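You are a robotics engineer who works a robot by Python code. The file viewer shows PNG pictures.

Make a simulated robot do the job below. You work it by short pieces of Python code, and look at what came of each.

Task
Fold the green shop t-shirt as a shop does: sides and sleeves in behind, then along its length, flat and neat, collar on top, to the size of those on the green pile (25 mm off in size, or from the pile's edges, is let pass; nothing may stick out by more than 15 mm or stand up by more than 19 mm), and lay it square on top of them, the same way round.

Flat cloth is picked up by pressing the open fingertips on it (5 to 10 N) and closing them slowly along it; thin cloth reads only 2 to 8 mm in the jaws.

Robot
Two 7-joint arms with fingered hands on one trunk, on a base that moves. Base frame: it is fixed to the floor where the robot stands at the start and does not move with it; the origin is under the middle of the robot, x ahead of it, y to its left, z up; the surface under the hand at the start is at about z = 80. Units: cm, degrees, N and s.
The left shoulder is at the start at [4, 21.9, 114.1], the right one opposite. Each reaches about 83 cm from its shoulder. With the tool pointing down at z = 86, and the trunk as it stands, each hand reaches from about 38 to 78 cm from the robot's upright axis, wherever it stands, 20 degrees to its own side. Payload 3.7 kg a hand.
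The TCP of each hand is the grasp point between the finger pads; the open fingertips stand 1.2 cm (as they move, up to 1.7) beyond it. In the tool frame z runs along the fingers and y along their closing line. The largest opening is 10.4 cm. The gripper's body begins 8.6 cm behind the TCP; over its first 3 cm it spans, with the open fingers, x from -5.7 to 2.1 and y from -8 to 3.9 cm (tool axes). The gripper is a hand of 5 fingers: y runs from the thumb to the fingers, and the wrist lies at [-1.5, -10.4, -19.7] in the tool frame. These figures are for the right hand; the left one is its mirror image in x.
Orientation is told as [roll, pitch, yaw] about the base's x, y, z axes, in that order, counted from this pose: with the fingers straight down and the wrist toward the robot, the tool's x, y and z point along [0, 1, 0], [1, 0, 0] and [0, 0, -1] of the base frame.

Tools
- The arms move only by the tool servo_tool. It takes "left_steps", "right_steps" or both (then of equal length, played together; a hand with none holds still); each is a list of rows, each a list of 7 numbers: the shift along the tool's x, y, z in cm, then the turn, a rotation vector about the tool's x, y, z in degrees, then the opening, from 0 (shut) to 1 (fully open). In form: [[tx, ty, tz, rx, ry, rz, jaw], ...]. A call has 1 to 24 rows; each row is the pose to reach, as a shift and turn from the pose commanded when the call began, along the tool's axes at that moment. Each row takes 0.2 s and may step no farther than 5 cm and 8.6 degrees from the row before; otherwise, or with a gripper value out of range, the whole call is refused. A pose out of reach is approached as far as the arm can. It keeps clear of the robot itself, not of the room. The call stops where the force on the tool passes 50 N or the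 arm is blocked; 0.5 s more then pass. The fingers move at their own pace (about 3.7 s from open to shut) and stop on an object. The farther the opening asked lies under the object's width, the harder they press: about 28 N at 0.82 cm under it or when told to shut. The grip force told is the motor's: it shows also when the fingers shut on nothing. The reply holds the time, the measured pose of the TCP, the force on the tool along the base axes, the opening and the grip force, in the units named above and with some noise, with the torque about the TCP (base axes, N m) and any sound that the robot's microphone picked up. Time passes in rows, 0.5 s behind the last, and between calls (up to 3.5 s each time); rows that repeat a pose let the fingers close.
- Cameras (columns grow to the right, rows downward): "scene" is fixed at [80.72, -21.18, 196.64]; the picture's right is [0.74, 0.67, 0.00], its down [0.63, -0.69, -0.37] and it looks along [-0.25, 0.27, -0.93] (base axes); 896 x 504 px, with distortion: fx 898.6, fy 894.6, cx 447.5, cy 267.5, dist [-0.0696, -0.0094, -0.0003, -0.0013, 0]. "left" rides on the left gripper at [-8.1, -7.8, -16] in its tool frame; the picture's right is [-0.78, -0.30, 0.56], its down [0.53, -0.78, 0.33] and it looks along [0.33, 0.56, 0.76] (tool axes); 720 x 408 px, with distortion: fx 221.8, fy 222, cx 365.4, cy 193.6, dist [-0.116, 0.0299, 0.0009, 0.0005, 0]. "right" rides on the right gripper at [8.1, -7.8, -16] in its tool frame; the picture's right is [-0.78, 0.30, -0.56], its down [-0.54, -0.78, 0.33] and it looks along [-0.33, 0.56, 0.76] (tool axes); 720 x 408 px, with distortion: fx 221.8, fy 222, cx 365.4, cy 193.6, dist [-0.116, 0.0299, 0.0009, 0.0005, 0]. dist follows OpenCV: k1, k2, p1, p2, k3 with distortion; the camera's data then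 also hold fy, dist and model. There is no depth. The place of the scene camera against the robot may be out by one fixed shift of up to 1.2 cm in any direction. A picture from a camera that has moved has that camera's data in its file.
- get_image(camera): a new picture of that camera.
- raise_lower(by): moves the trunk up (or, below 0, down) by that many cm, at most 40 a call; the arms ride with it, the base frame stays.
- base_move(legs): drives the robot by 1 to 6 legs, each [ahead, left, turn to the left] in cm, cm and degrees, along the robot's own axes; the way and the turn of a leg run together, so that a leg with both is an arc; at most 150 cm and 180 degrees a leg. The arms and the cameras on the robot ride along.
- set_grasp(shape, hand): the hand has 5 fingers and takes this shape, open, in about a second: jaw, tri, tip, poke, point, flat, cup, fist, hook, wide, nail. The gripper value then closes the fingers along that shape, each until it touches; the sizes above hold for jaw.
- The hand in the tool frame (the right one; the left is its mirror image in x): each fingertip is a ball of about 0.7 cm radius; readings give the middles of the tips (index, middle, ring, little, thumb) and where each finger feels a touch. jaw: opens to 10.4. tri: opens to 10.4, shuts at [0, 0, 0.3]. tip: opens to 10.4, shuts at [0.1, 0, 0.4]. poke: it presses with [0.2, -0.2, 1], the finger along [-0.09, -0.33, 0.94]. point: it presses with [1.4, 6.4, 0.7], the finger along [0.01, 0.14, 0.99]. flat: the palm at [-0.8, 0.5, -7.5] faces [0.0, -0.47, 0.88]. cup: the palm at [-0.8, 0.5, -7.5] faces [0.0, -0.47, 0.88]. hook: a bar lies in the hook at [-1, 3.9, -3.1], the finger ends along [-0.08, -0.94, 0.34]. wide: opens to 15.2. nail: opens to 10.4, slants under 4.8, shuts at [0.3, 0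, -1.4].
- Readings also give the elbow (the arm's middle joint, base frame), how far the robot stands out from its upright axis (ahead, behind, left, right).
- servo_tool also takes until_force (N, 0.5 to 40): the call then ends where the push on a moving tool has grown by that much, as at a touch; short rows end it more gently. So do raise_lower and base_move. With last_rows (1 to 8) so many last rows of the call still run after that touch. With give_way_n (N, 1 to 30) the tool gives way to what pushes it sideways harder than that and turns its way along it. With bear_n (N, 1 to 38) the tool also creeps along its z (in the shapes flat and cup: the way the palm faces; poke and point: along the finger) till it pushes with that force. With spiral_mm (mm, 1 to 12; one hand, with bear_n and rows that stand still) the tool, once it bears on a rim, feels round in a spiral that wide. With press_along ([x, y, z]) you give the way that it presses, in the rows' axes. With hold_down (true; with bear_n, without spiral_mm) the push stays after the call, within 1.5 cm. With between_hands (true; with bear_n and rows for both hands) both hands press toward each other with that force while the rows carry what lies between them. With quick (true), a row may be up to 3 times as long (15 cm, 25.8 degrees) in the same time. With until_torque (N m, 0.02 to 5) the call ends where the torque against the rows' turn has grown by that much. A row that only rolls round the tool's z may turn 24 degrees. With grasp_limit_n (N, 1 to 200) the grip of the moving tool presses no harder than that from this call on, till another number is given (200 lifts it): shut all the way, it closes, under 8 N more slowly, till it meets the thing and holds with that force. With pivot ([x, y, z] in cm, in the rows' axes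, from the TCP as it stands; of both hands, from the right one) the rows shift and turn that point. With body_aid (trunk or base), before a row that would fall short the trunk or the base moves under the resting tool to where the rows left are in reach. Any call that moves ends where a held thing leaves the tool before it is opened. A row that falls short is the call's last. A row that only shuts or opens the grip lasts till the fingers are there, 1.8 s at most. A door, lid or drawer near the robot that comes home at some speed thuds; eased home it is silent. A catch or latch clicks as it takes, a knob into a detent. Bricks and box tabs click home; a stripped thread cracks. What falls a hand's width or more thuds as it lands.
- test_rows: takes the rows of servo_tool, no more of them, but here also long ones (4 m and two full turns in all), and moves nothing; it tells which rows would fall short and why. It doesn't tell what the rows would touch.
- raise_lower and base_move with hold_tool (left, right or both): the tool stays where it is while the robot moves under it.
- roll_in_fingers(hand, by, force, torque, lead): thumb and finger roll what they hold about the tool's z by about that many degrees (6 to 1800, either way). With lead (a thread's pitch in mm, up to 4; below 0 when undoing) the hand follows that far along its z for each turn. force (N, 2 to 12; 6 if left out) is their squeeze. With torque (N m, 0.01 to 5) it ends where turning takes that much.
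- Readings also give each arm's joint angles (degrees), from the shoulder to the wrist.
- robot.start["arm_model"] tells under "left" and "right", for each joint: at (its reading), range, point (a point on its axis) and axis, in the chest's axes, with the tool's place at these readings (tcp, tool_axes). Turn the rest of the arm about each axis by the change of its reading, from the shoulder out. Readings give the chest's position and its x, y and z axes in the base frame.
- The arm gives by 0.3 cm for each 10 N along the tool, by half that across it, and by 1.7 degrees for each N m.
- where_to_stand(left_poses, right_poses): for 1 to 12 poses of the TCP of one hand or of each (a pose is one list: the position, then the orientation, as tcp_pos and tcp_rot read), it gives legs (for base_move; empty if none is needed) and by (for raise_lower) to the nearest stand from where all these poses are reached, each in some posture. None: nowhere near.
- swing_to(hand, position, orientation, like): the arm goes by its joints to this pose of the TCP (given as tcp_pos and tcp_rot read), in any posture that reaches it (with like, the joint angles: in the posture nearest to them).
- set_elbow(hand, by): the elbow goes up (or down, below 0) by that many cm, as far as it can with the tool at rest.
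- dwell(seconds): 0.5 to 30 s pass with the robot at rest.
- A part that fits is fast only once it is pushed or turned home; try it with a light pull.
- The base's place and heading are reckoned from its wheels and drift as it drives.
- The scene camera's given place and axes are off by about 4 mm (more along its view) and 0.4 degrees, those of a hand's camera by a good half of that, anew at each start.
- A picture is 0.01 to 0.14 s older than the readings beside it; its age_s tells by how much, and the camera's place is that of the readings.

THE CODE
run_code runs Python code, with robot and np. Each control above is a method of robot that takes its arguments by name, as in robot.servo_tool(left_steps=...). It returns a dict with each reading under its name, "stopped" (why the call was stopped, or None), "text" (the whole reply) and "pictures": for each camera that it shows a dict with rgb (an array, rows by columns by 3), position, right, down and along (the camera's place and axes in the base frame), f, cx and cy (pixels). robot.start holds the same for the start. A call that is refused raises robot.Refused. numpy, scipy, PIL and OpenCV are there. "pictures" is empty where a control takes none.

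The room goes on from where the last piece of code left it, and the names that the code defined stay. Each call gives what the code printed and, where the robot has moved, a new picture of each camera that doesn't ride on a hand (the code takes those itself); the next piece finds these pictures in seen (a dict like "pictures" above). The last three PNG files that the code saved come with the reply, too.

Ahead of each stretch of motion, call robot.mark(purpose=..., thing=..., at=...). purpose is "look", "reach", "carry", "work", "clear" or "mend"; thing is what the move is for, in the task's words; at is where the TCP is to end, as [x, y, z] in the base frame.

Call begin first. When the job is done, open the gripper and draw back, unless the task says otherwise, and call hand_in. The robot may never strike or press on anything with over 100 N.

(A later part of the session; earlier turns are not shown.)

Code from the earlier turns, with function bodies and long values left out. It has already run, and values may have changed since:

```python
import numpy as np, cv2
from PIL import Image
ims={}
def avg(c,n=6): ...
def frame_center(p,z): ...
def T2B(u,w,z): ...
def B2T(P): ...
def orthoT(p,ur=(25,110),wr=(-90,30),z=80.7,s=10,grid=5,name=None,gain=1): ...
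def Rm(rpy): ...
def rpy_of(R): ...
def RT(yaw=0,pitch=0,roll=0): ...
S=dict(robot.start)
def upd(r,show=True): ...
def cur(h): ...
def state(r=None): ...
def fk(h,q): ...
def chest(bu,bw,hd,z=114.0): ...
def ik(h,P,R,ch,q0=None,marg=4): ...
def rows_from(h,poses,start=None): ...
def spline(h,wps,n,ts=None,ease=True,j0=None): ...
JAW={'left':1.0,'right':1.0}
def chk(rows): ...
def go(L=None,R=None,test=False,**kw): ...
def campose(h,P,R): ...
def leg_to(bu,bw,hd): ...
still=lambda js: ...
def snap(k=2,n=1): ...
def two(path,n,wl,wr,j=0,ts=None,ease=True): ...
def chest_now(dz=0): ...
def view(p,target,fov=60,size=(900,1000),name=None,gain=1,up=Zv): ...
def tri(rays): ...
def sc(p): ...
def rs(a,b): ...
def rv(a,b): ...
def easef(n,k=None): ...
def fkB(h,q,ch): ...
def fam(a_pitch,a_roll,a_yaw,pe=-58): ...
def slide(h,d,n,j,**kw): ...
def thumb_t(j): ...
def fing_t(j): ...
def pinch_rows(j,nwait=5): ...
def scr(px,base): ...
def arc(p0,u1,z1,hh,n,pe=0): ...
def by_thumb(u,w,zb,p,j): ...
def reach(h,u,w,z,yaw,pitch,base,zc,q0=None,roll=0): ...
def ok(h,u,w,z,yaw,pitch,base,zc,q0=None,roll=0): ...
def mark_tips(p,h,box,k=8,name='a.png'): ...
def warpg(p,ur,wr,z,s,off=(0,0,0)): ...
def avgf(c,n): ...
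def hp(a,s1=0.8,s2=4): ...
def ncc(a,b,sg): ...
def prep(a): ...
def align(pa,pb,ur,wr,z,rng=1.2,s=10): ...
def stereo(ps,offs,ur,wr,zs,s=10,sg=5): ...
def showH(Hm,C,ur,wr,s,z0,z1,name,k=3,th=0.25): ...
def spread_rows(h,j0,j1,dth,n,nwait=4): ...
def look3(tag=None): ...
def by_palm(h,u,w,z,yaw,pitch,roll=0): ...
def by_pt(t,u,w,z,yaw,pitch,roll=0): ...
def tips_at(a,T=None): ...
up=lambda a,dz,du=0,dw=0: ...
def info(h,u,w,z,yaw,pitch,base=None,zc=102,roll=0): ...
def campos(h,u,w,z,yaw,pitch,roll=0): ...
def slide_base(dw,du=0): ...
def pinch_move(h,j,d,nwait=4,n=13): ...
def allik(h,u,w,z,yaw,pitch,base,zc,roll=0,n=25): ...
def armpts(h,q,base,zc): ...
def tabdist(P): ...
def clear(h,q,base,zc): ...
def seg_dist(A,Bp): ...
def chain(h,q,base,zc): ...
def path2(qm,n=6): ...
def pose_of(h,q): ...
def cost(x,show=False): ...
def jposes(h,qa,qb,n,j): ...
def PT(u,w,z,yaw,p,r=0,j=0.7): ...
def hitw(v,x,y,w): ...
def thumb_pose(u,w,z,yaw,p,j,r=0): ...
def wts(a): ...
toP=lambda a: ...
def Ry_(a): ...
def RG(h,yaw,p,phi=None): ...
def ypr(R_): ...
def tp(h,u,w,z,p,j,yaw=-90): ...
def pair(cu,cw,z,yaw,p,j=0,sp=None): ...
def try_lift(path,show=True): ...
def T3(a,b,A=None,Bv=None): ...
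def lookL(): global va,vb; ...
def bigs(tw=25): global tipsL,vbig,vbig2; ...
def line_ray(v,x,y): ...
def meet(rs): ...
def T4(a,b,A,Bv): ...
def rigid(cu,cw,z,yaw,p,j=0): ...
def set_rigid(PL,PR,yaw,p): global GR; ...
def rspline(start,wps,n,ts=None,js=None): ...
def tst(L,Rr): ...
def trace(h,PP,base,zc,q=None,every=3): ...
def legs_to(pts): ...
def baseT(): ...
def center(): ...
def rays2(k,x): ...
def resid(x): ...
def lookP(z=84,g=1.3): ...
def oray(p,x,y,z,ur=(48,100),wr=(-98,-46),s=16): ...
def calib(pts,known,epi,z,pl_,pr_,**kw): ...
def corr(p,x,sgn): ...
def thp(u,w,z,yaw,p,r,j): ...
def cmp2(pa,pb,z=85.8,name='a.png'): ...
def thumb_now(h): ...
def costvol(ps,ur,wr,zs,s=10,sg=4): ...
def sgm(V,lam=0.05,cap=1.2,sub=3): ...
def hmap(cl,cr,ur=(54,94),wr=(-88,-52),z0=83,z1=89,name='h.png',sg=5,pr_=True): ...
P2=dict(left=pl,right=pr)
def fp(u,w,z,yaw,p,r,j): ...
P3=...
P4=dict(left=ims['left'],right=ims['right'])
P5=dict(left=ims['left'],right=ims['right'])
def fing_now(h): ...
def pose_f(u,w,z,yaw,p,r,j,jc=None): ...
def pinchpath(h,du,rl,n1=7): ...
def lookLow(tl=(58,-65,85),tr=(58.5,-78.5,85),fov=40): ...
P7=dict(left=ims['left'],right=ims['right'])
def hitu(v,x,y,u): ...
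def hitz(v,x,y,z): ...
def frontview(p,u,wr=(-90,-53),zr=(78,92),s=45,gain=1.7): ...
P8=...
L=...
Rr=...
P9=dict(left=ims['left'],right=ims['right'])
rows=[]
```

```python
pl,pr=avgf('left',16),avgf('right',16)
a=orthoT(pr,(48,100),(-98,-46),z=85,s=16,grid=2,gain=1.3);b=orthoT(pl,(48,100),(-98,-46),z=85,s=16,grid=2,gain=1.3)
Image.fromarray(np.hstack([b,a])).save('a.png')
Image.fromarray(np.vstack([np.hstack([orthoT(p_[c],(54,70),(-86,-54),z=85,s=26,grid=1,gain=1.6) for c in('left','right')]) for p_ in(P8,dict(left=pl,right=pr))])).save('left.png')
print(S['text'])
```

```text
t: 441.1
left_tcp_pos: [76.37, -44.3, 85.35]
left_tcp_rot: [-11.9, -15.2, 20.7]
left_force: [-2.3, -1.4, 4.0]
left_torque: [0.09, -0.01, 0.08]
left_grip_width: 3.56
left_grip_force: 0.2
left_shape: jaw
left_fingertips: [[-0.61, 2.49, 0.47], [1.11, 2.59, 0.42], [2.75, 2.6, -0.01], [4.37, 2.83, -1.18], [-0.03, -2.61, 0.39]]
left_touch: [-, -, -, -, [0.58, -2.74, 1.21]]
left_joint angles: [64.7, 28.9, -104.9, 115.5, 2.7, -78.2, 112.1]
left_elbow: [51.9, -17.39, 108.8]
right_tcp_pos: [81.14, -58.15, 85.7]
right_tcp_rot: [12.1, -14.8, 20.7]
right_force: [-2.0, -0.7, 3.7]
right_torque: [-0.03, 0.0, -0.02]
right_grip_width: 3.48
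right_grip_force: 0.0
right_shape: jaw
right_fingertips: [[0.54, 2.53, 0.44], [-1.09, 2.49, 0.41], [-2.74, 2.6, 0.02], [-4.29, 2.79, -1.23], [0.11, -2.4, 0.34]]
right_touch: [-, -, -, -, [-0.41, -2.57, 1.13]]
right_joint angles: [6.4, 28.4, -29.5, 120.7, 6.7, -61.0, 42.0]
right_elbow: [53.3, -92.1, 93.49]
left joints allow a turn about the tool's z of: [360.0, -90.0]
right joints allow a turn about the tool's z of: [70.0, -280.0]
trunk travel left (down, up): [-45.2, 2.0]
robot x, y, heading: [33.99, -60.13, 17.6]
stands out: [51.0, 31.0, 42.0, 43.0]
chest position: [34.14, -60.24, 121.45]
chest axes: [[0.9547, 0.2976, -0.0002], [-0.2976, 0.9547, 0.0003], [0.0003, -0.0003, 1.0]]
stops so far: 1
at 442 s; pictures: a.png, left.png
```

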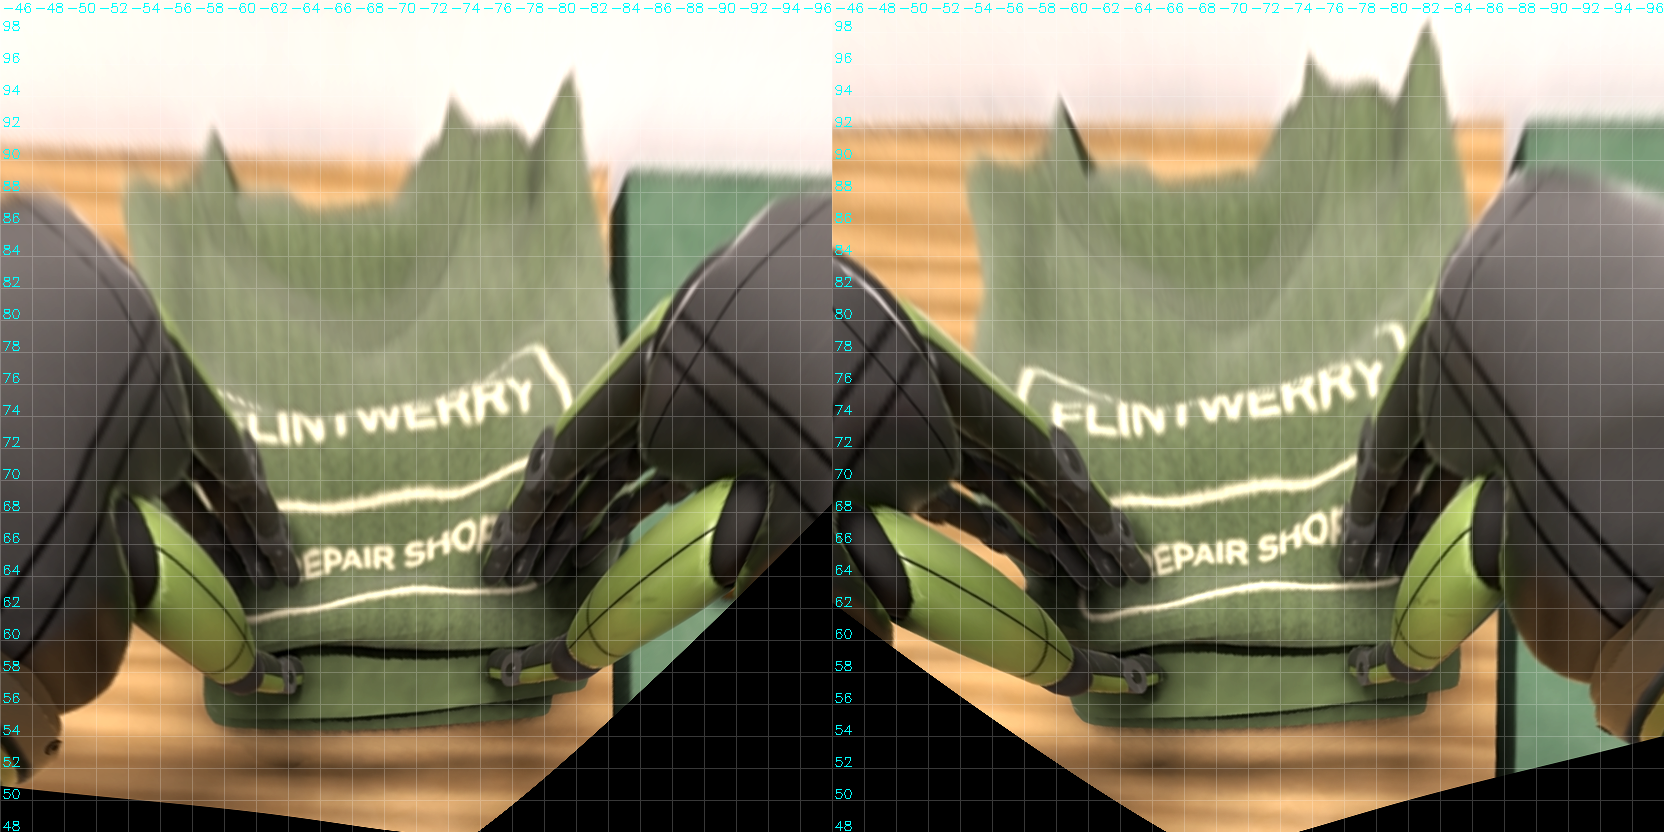

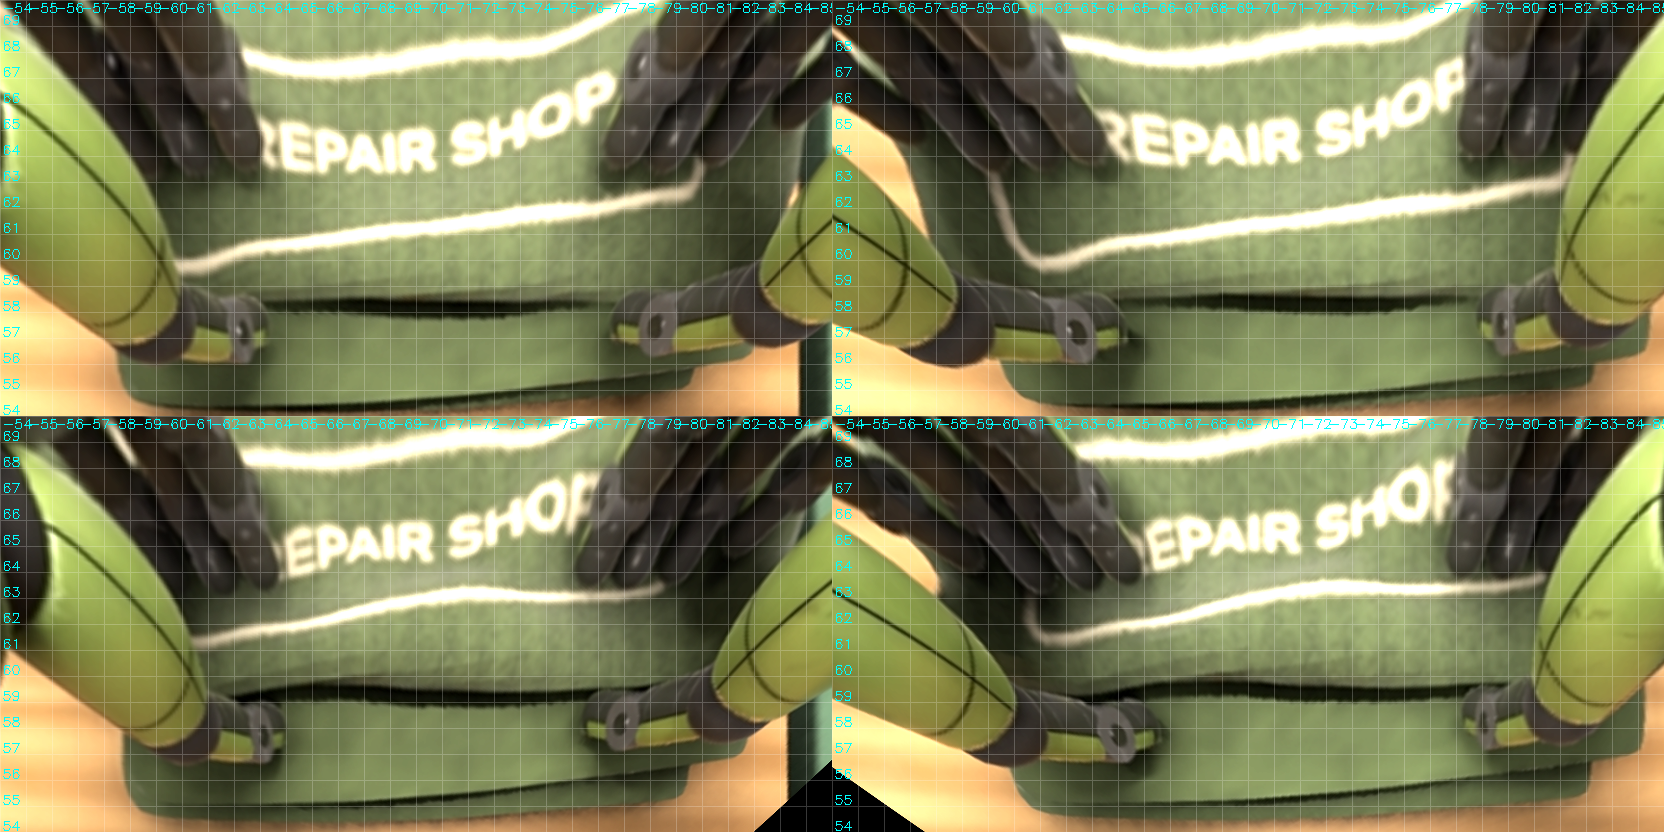

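```python
def pose_t(u,w,z,yaw,p,r,j,jc=None):
    a=thp(u,w,z,yaw,p,r,j);return (T2B(*a[:3]),RT(*a[3:6]),j if jc is None else jc)
def backpath(h,rl,z):
    t=thumb_now(h);out=[]
    for x in np.linspace(0,1,5)[1:]: out.append(pose_t(t[0],t[1],z,4,-15-11*x,rl,0.36))
    for x in easef(7): out.append(pose_t(t[0]-1.0*x,t[1],z,4,-26,rl,0.36))
    return out
L=backpath('left',-12,84.2);Rr=backpath('right',12,84.55)
if tst(L,Rr):
    robot.mark(purpose='mend',thing='top shirt of the green pile',at=[float(x) for x in L[-1][0]])
    go(L,Rr)
    print([l for l in S['text'].split('\n') if 'finger' in l or 'touch' in l])
    P10=dict(left=avgf('left',6),right=avgf('right',6))
    def edgecmp(Ps,z=82.7,ur=(52,64),name='a.png'):
        Image.fromarray(np.vstack([np.hstack([orthoT(p_[c],ur,(-88,-55),z=z,s=25,grid=1,gain=1.6) for c in('left','right')]) for p_ in Ps])).save(name)
    edgecmp([P2,P7,P8,P9,P10]);print(B2T(P10['left']['position']))
```

```text
['every row is in reach']
steps [(np.float64(0.2), np.float64(2.75)), (np.float64(0.2), np.float64(2.95))]
t 444.6 stopped None base [33.99, -60.13, 17.6] T [ 15.4 -67.3] chest z 121.33
  left T [ 59.51 -64.14  85.54] r/p/y [-12.2 -25.6   4.1] F [1.5, 0.5, 4.2] w 3.64 gf 0.1 q [61, 28, -109, 117, -13, -85, 116]
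  right T [ 60.1  -78.95  86.02] r/p/y [ 12.  -26.1   4.1] F [1.7, -0.1, 6.0] w 3.77 gf 0.2 q [-4, 28, -28, 123, -7, -47, 45]
['left_fingertips: [[-0.61, 2.49, 0.47], [1.11, 2.59, 0.42], [2.81, 2.62, 0.01], [4.37, 2.83, -1.18], [-0.03, -2.61, 0.39]]', 'left_touch: [-, -, -, -, [0.49, -2.79, 1.07]]', 'right_fingertips: [[0.54, 2.53, 0.44], [-1.09, 2.61, 0.38], [-2.73, 2.54, 0.04], [-4.29, 2.79, -1.23], [0.11, -2.6, 0.36]]', 'right_touch: [-, -, -, -, [-0.56, -2.76, 1.03]]']
[ 45.4392218  -69.60230184  97.82      ]
at 445 s; pictures: scene, a.png
```

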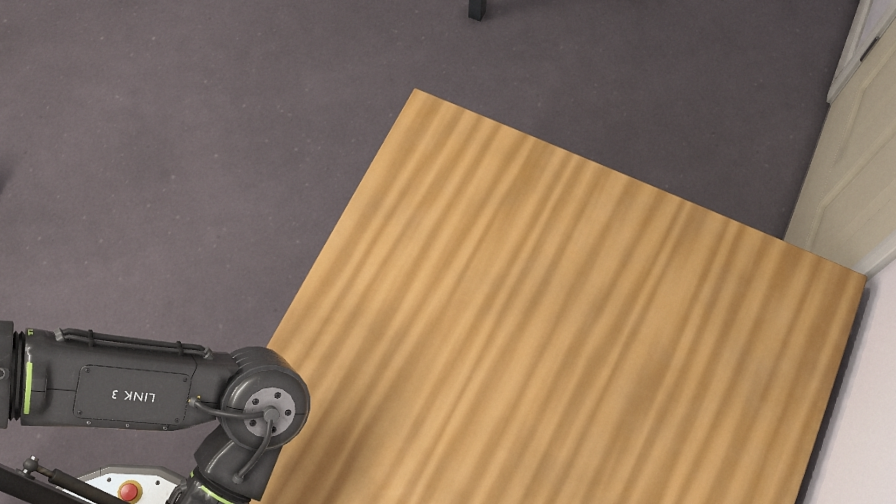

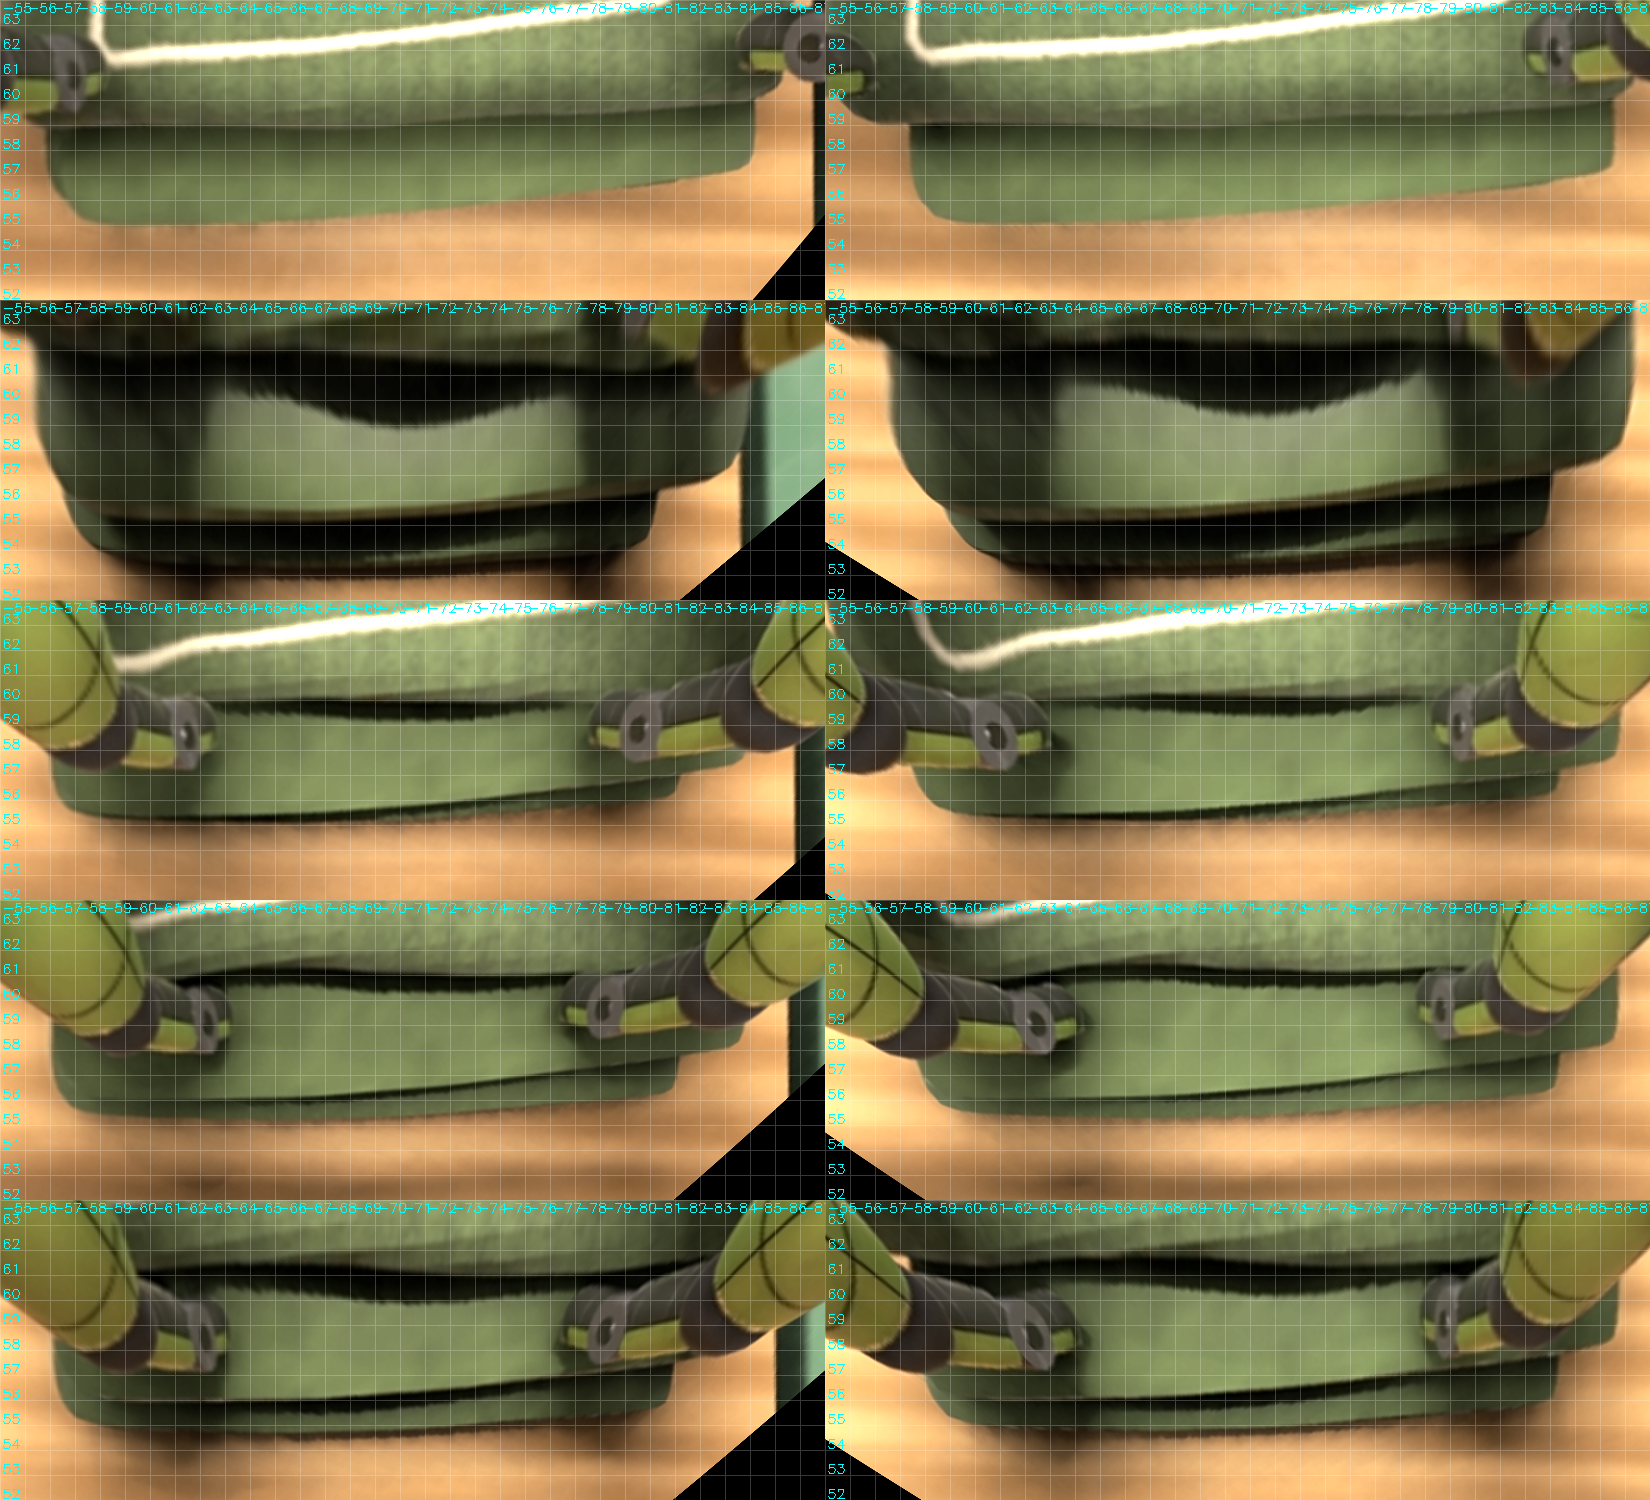

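```python
def setpath(h,rl,zt,zf,uf):
    t=thumb_now(h);out=[];n=11
    d=uf-t[0];j1=(np.hypot(d,zf-zt)-1.45)/10.3;p1=-np.degrees(np.arcsin((zf-zt+0.13)/(1.45+10.3*j1)))
    for i in range(1,n+1):
        xj=min(1,i/6);xp=np.clip((i-4)/(n-4),0,1);xp=xp*xp*(3-2*xp)
        j=0.36+(j1-0.36)*xj
        out.append(pose_t(t[0],t[1],zt+0.15*(1-xp),4,-28+(p1+28)*xp,rl,j,0.36+(j1-0.36)*min(1,(i+1)/6)))
    return out
L=setpath('left',-12,84.47,85.55,65.2);Rr=setpath('right',12,84.9,85.9,65.7)
if tst(L,Rr):
    robot.mark(purpose='mend',thing='fold of the green t-shirt (pinch it again)',at=[float(x) for x in L[-1][0]])
    go(L,Rr)
    print([l for l in S['text'].split('\n') if 'finger' in l or 'touch' in l])
    va,vb=lookLow((61,-65,85),(61.5,-78.5,85),45)
    print({h:(fing_now(h).round(2),thumb_now(h).round(2)) for h in('left','right')},JAW)
```

```text
['every row is in reach']
steps [(np.float64(0.66), np.float64(4.11)), (np.float64(0.61), np.float64(4.21))]
t 447.3 stopped None base [33.99, -60.13, 17.6] T [ 15.4 -67.3] chest z 121.51
  left T [ 61.24 -64.1   85.52] r/p/y [-11.8  -9.    4.2] F [-0.4, -0.6, 5.6] w 6.55 gf 0.1 q [67, 29, -103, 114, 13, -74, 109]
  right T [ 61.76 -78.84  85.78] r/p/y [11.8 -8.6  4. ] F [-1.5, -0.6, 6.2] w 6.55 gf 0.1 q [11, 27, -30, 118, 13, -69, 40]
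['left_fingertips: [[-0.57, 4.0, 0.45], [1.12, 4.04, 0.34], [2.77, 3.96, 0.03], [4.21, 4.16, -1.21], [-0.05, -3.94, 0.29]]', 'left_touch: [-, -, -, -, [0.61, -4.33, 1.1]]', 'right_fingertips: [[0.69, 3.89, 0.45], [-1.14, 3.87, 0.37], [-2.55, 4.0, -0.09], [-4.29, 4.21, -1.19], [0.0, -4.1, 0.33]]']
{'left': (array([ 65.22, -63.89,  85.75]), array([ 57.32, -64.44,  84.63])), 'right': (array([ 65.68, -78.48,  85.98]), array([ 57.88, -79.06,  84.93]))} {'left': np.float64(0.6352236219247733), 'right': np.float64(0.6247215626719227)}
at 447 s; pictures: scene, left.png, right.png, a.png
```

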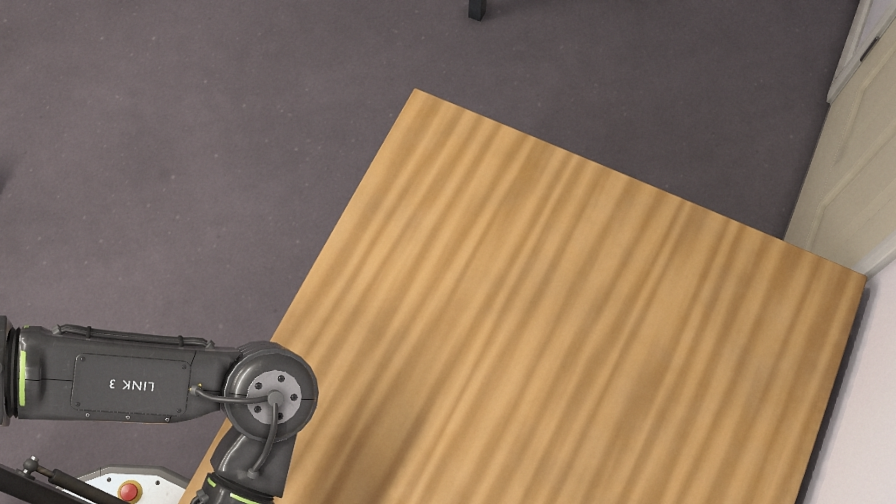

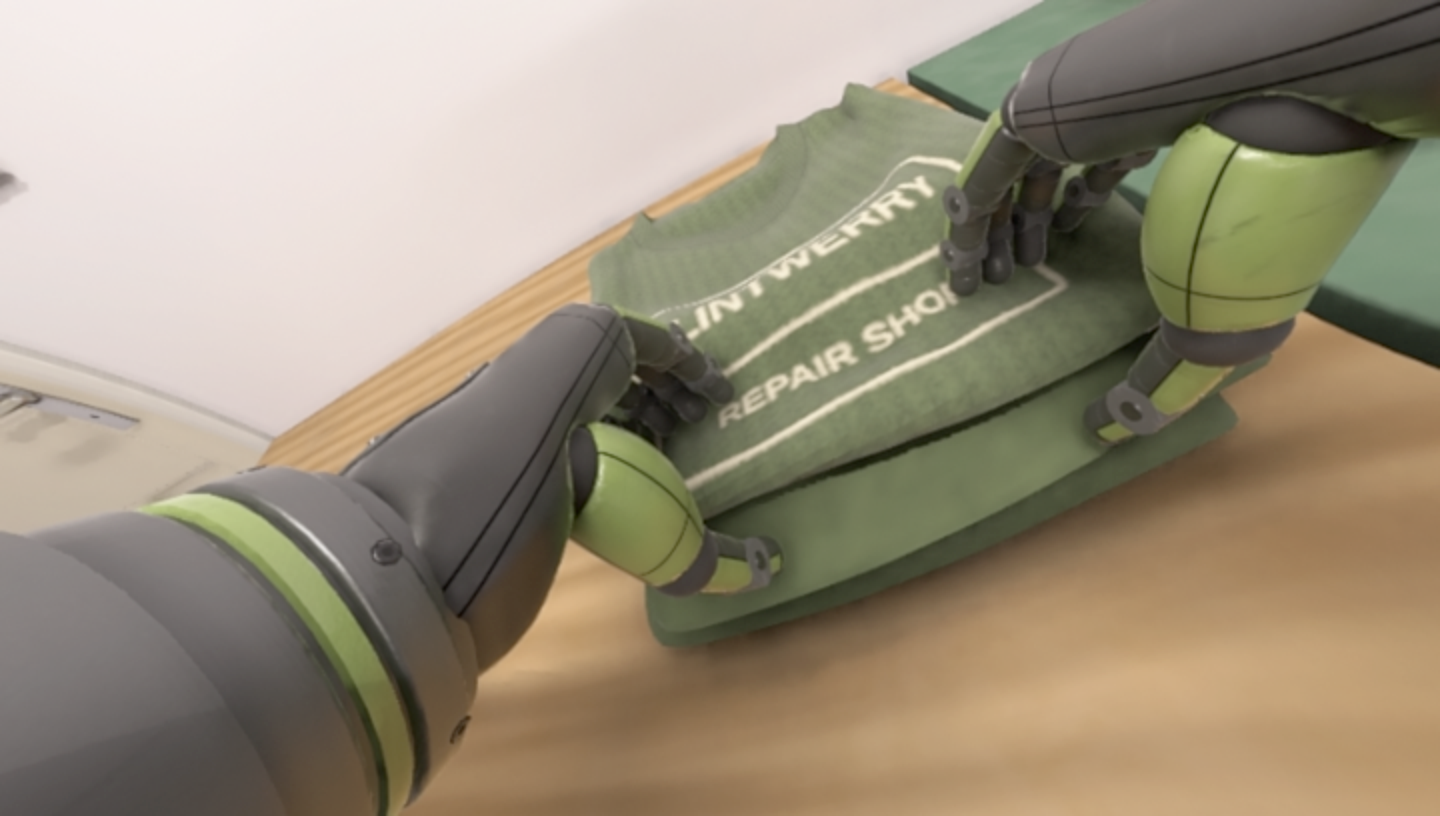

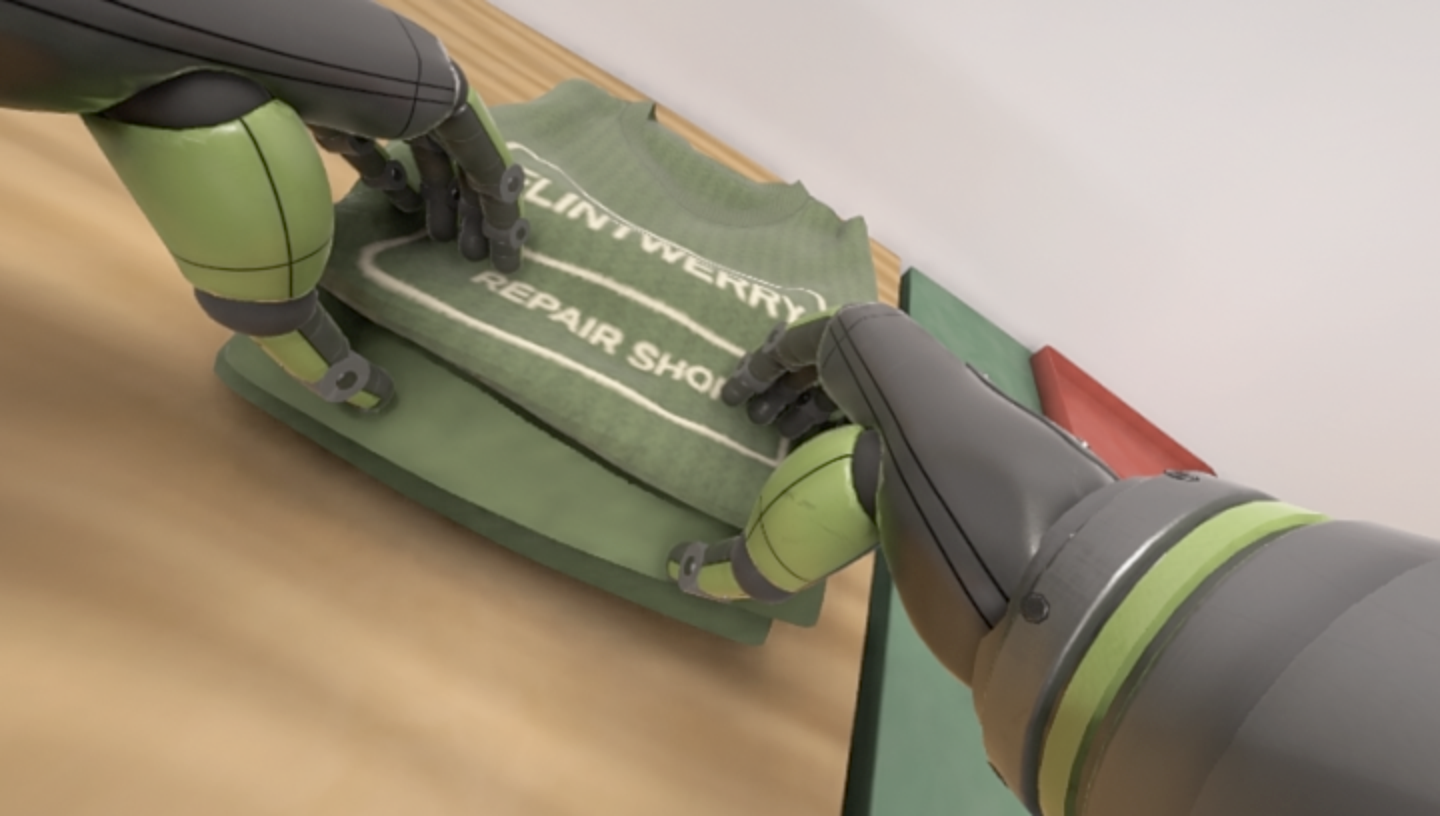

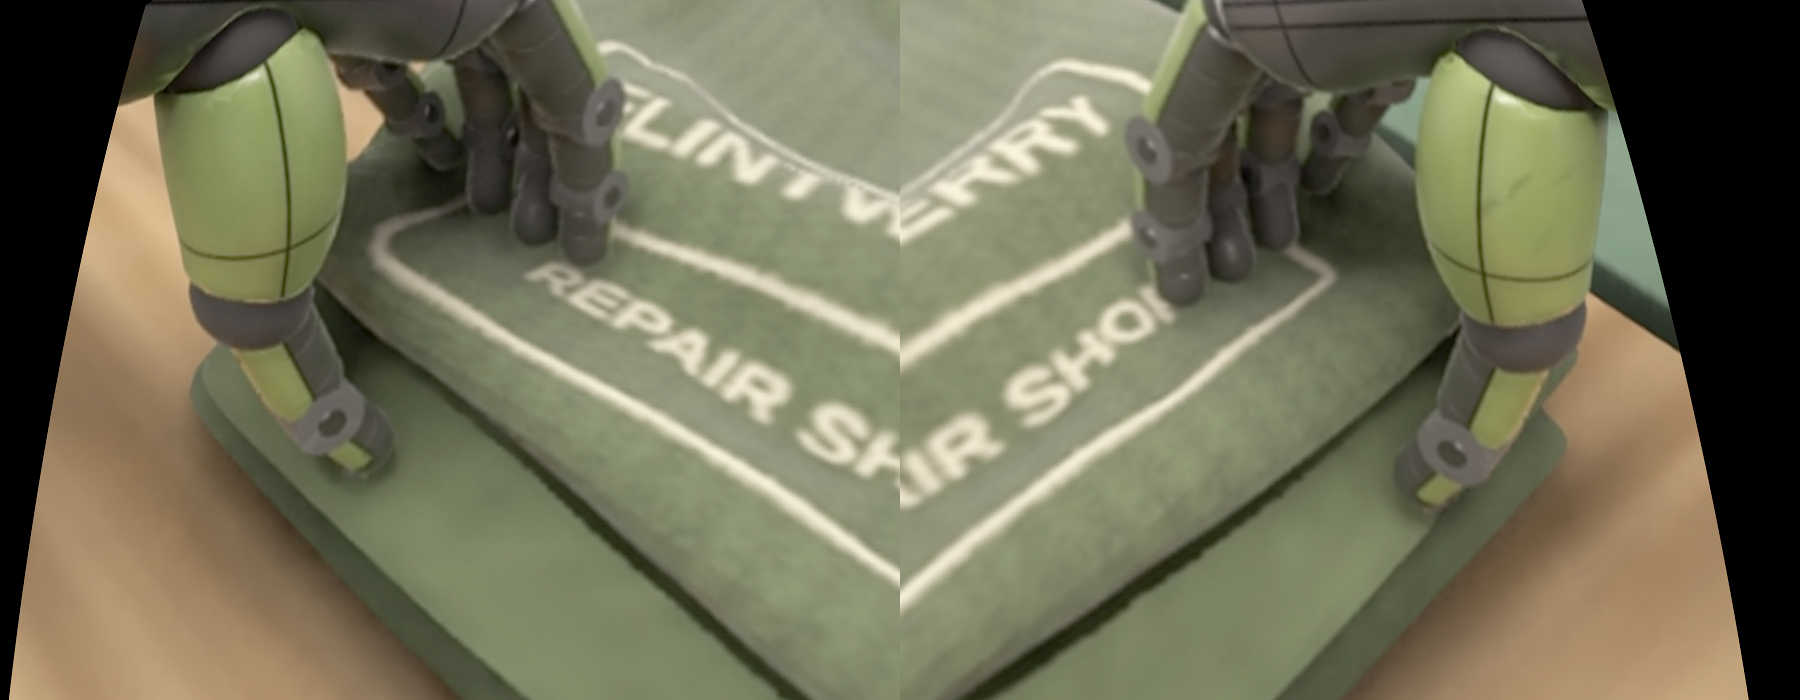

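```python
P11=dict(left=ims['left'],right=ims['right'])
edgecmp([P2,P5,P9,P10,P11]);print(B2T(P11['left']['position']))
```

```text
[ 51.26524397 -69.34604863 101.37      ]
at 447 s; pictures: a.png
```

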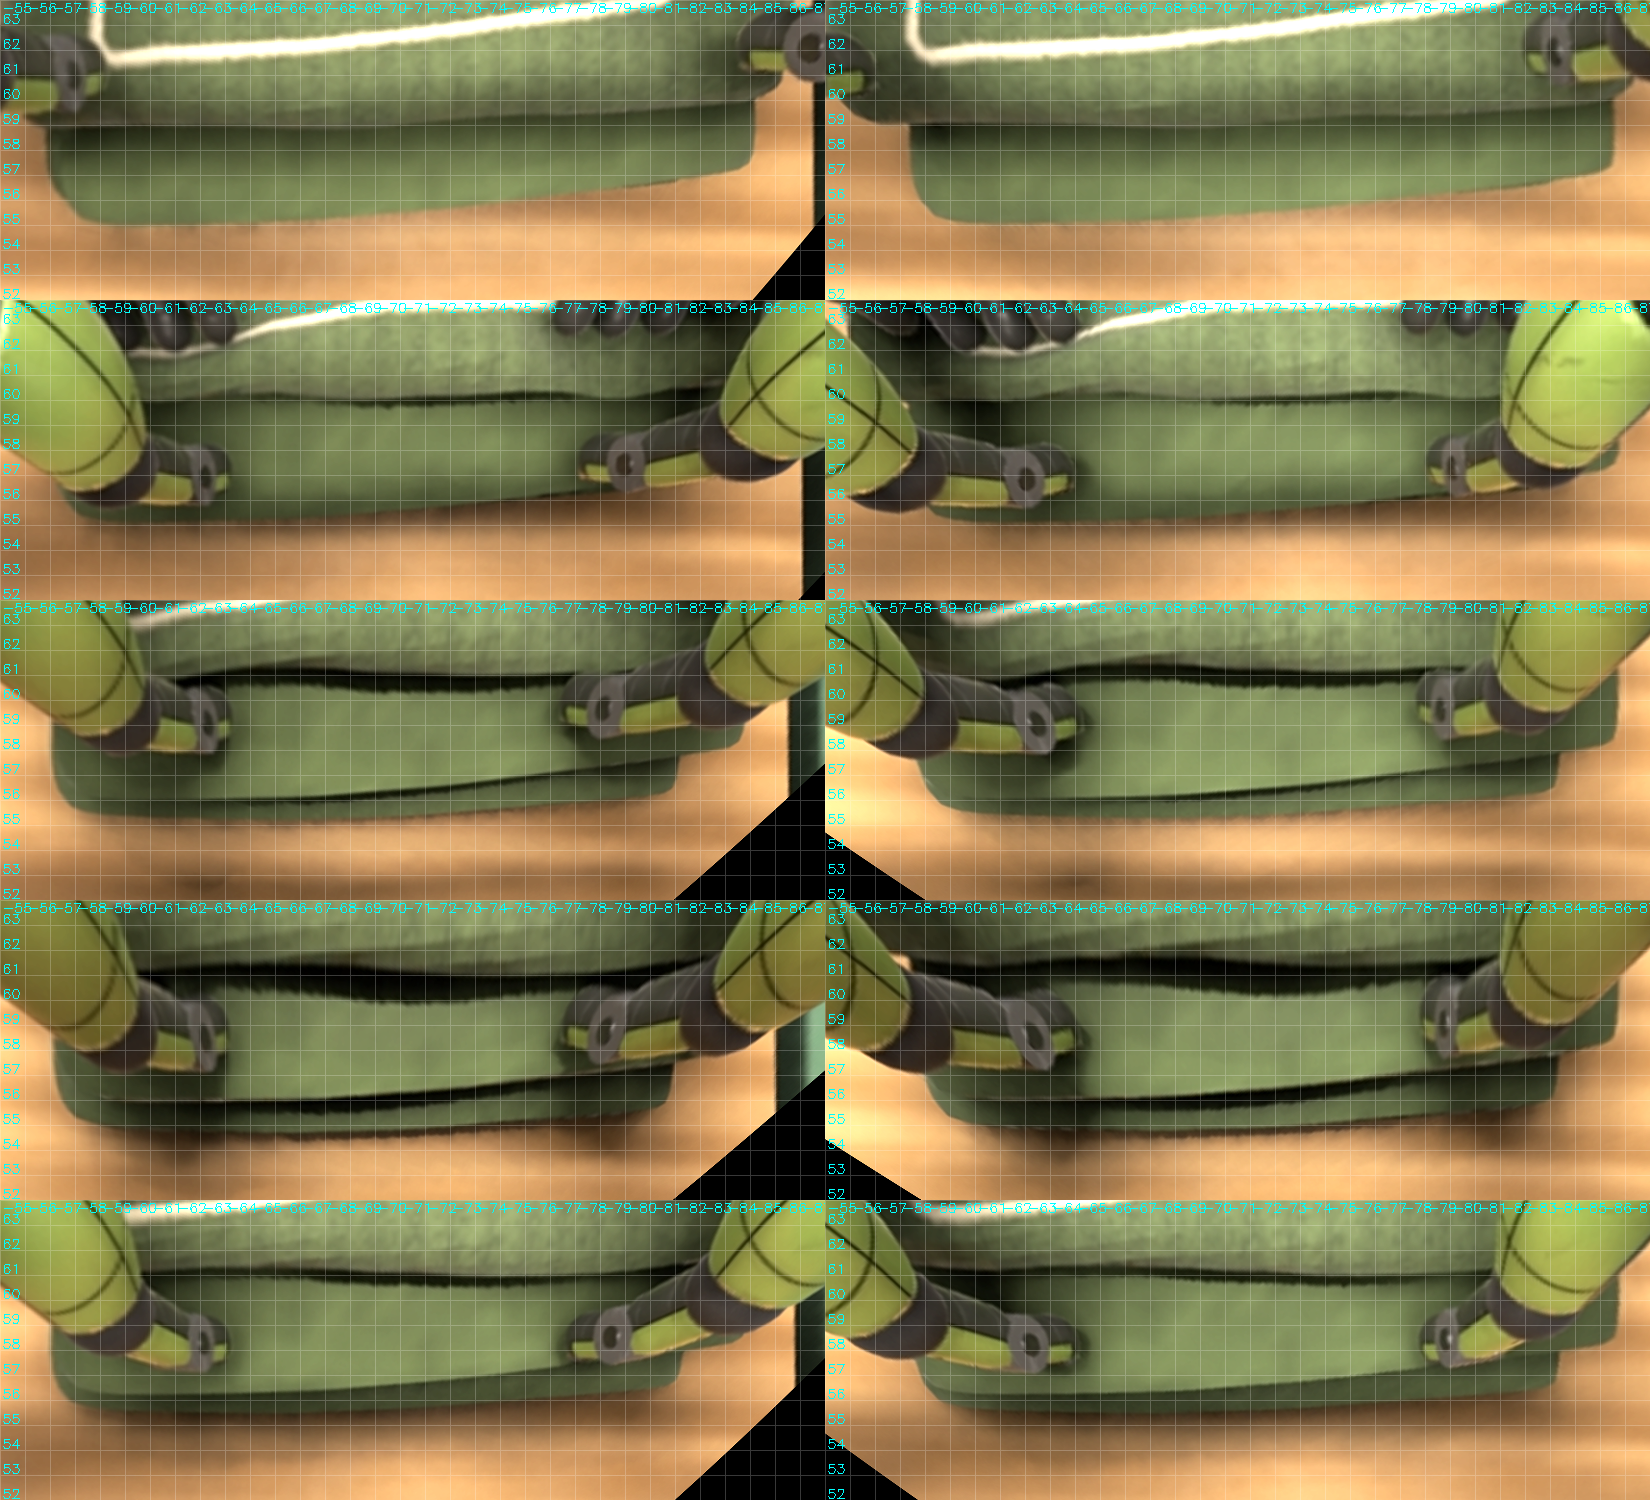

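```python
PIN={'left':(65.2,-63.9,85.65,84.52,-12),'right':(65.68,-78.5,85.92,84.85,12)}
def closepath(h,js,lead=1,jend=None):
    uf,wf,zf,zt,rl=PIN[h];out=[]
    for i,j in enumerate(js):
        p=-min(30,np.degrees(np.arcsin((zf-zt+0.13)/(1.45+10.3*j))))
        jc=js[min(i+lead,len(js)-1)]
        out.append(pose_f(uf,wf,zf,4,p,rl,j,jc if (jend is None or jc>js[-1]+1e-6) else jend))
    return out
js=list(np.linspace(0.63,0.27,11))
L=closepath('left',js);Rr=closepath('right',js)
if tst(L,Rr):
    go(L,Rr,grasp_limit_n=10)
    print([l for l in S['text'].split('\n') if 'finger' in l or 'touch' in l])
    va,vb=lookLow((62,-65,85),(62.5,-78.5,85),45)
    print({h:(fing_now(h).round(2),thumb_now(h).round(2)) for h in('left','right')},JAW)
```

```text
['every row is in reach']
steps [(np.float64(0.18), np.float64(1.43)), (np.float64(0.18), np.float64(1.36))]
t 450.0 stopped None base [33.99, -60.14, 17.6] T [ 15.4 -67.3] chest z 121.47
  left T [ 63.   -63.96  85.38] r/p/y [-11.8 -17.    4. ] F [0.0, 0.0, 5.4] w 2.29 gf 1.6 q [65, 29, -104, 112, 2, -75, 111]
  right T [ 63.44 -78.73  85.75] r/p/y [ 12.1 -16.1   3.9] F [-1.3, -1.0, 7.4] w 2.57 gf 1.7 q [9, 27, -30, 117, 7, -59, 42]
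['left_fingertips: [[-0.69, 1.71, 0.32], [1.06, 1.84, 0.29], [2.72, 1.97, 0.06], [4.34, 1.58, -1.2], [-0.09, -1.46, 0.13]]', 'right_fingertips: [[0.52, 1.64, 0.31], [-1.11, 2.02, 0.29], [-2.72, 2.01, -0.01], [-4.33, 1.56, -1.21], [0.11, -1.66, 0.2]]', 'right_touch: [-, -, -, -, [-0.39, -1.87, 1.05]]']
{'left': (array([ 65.12, -63.9 ,  85.62]), array([ 61.04, -64.16,  84.5 ])), 'right': (array([ 65.55, -78.5 ,  85.95]), array([ 61.46, -78.8 ,  84.9 ]))} {'left': np.float64(0.27), 'right': np.float64(0.27)}
at 450 s; pictures: scene, left.png, right.png, a.png
```

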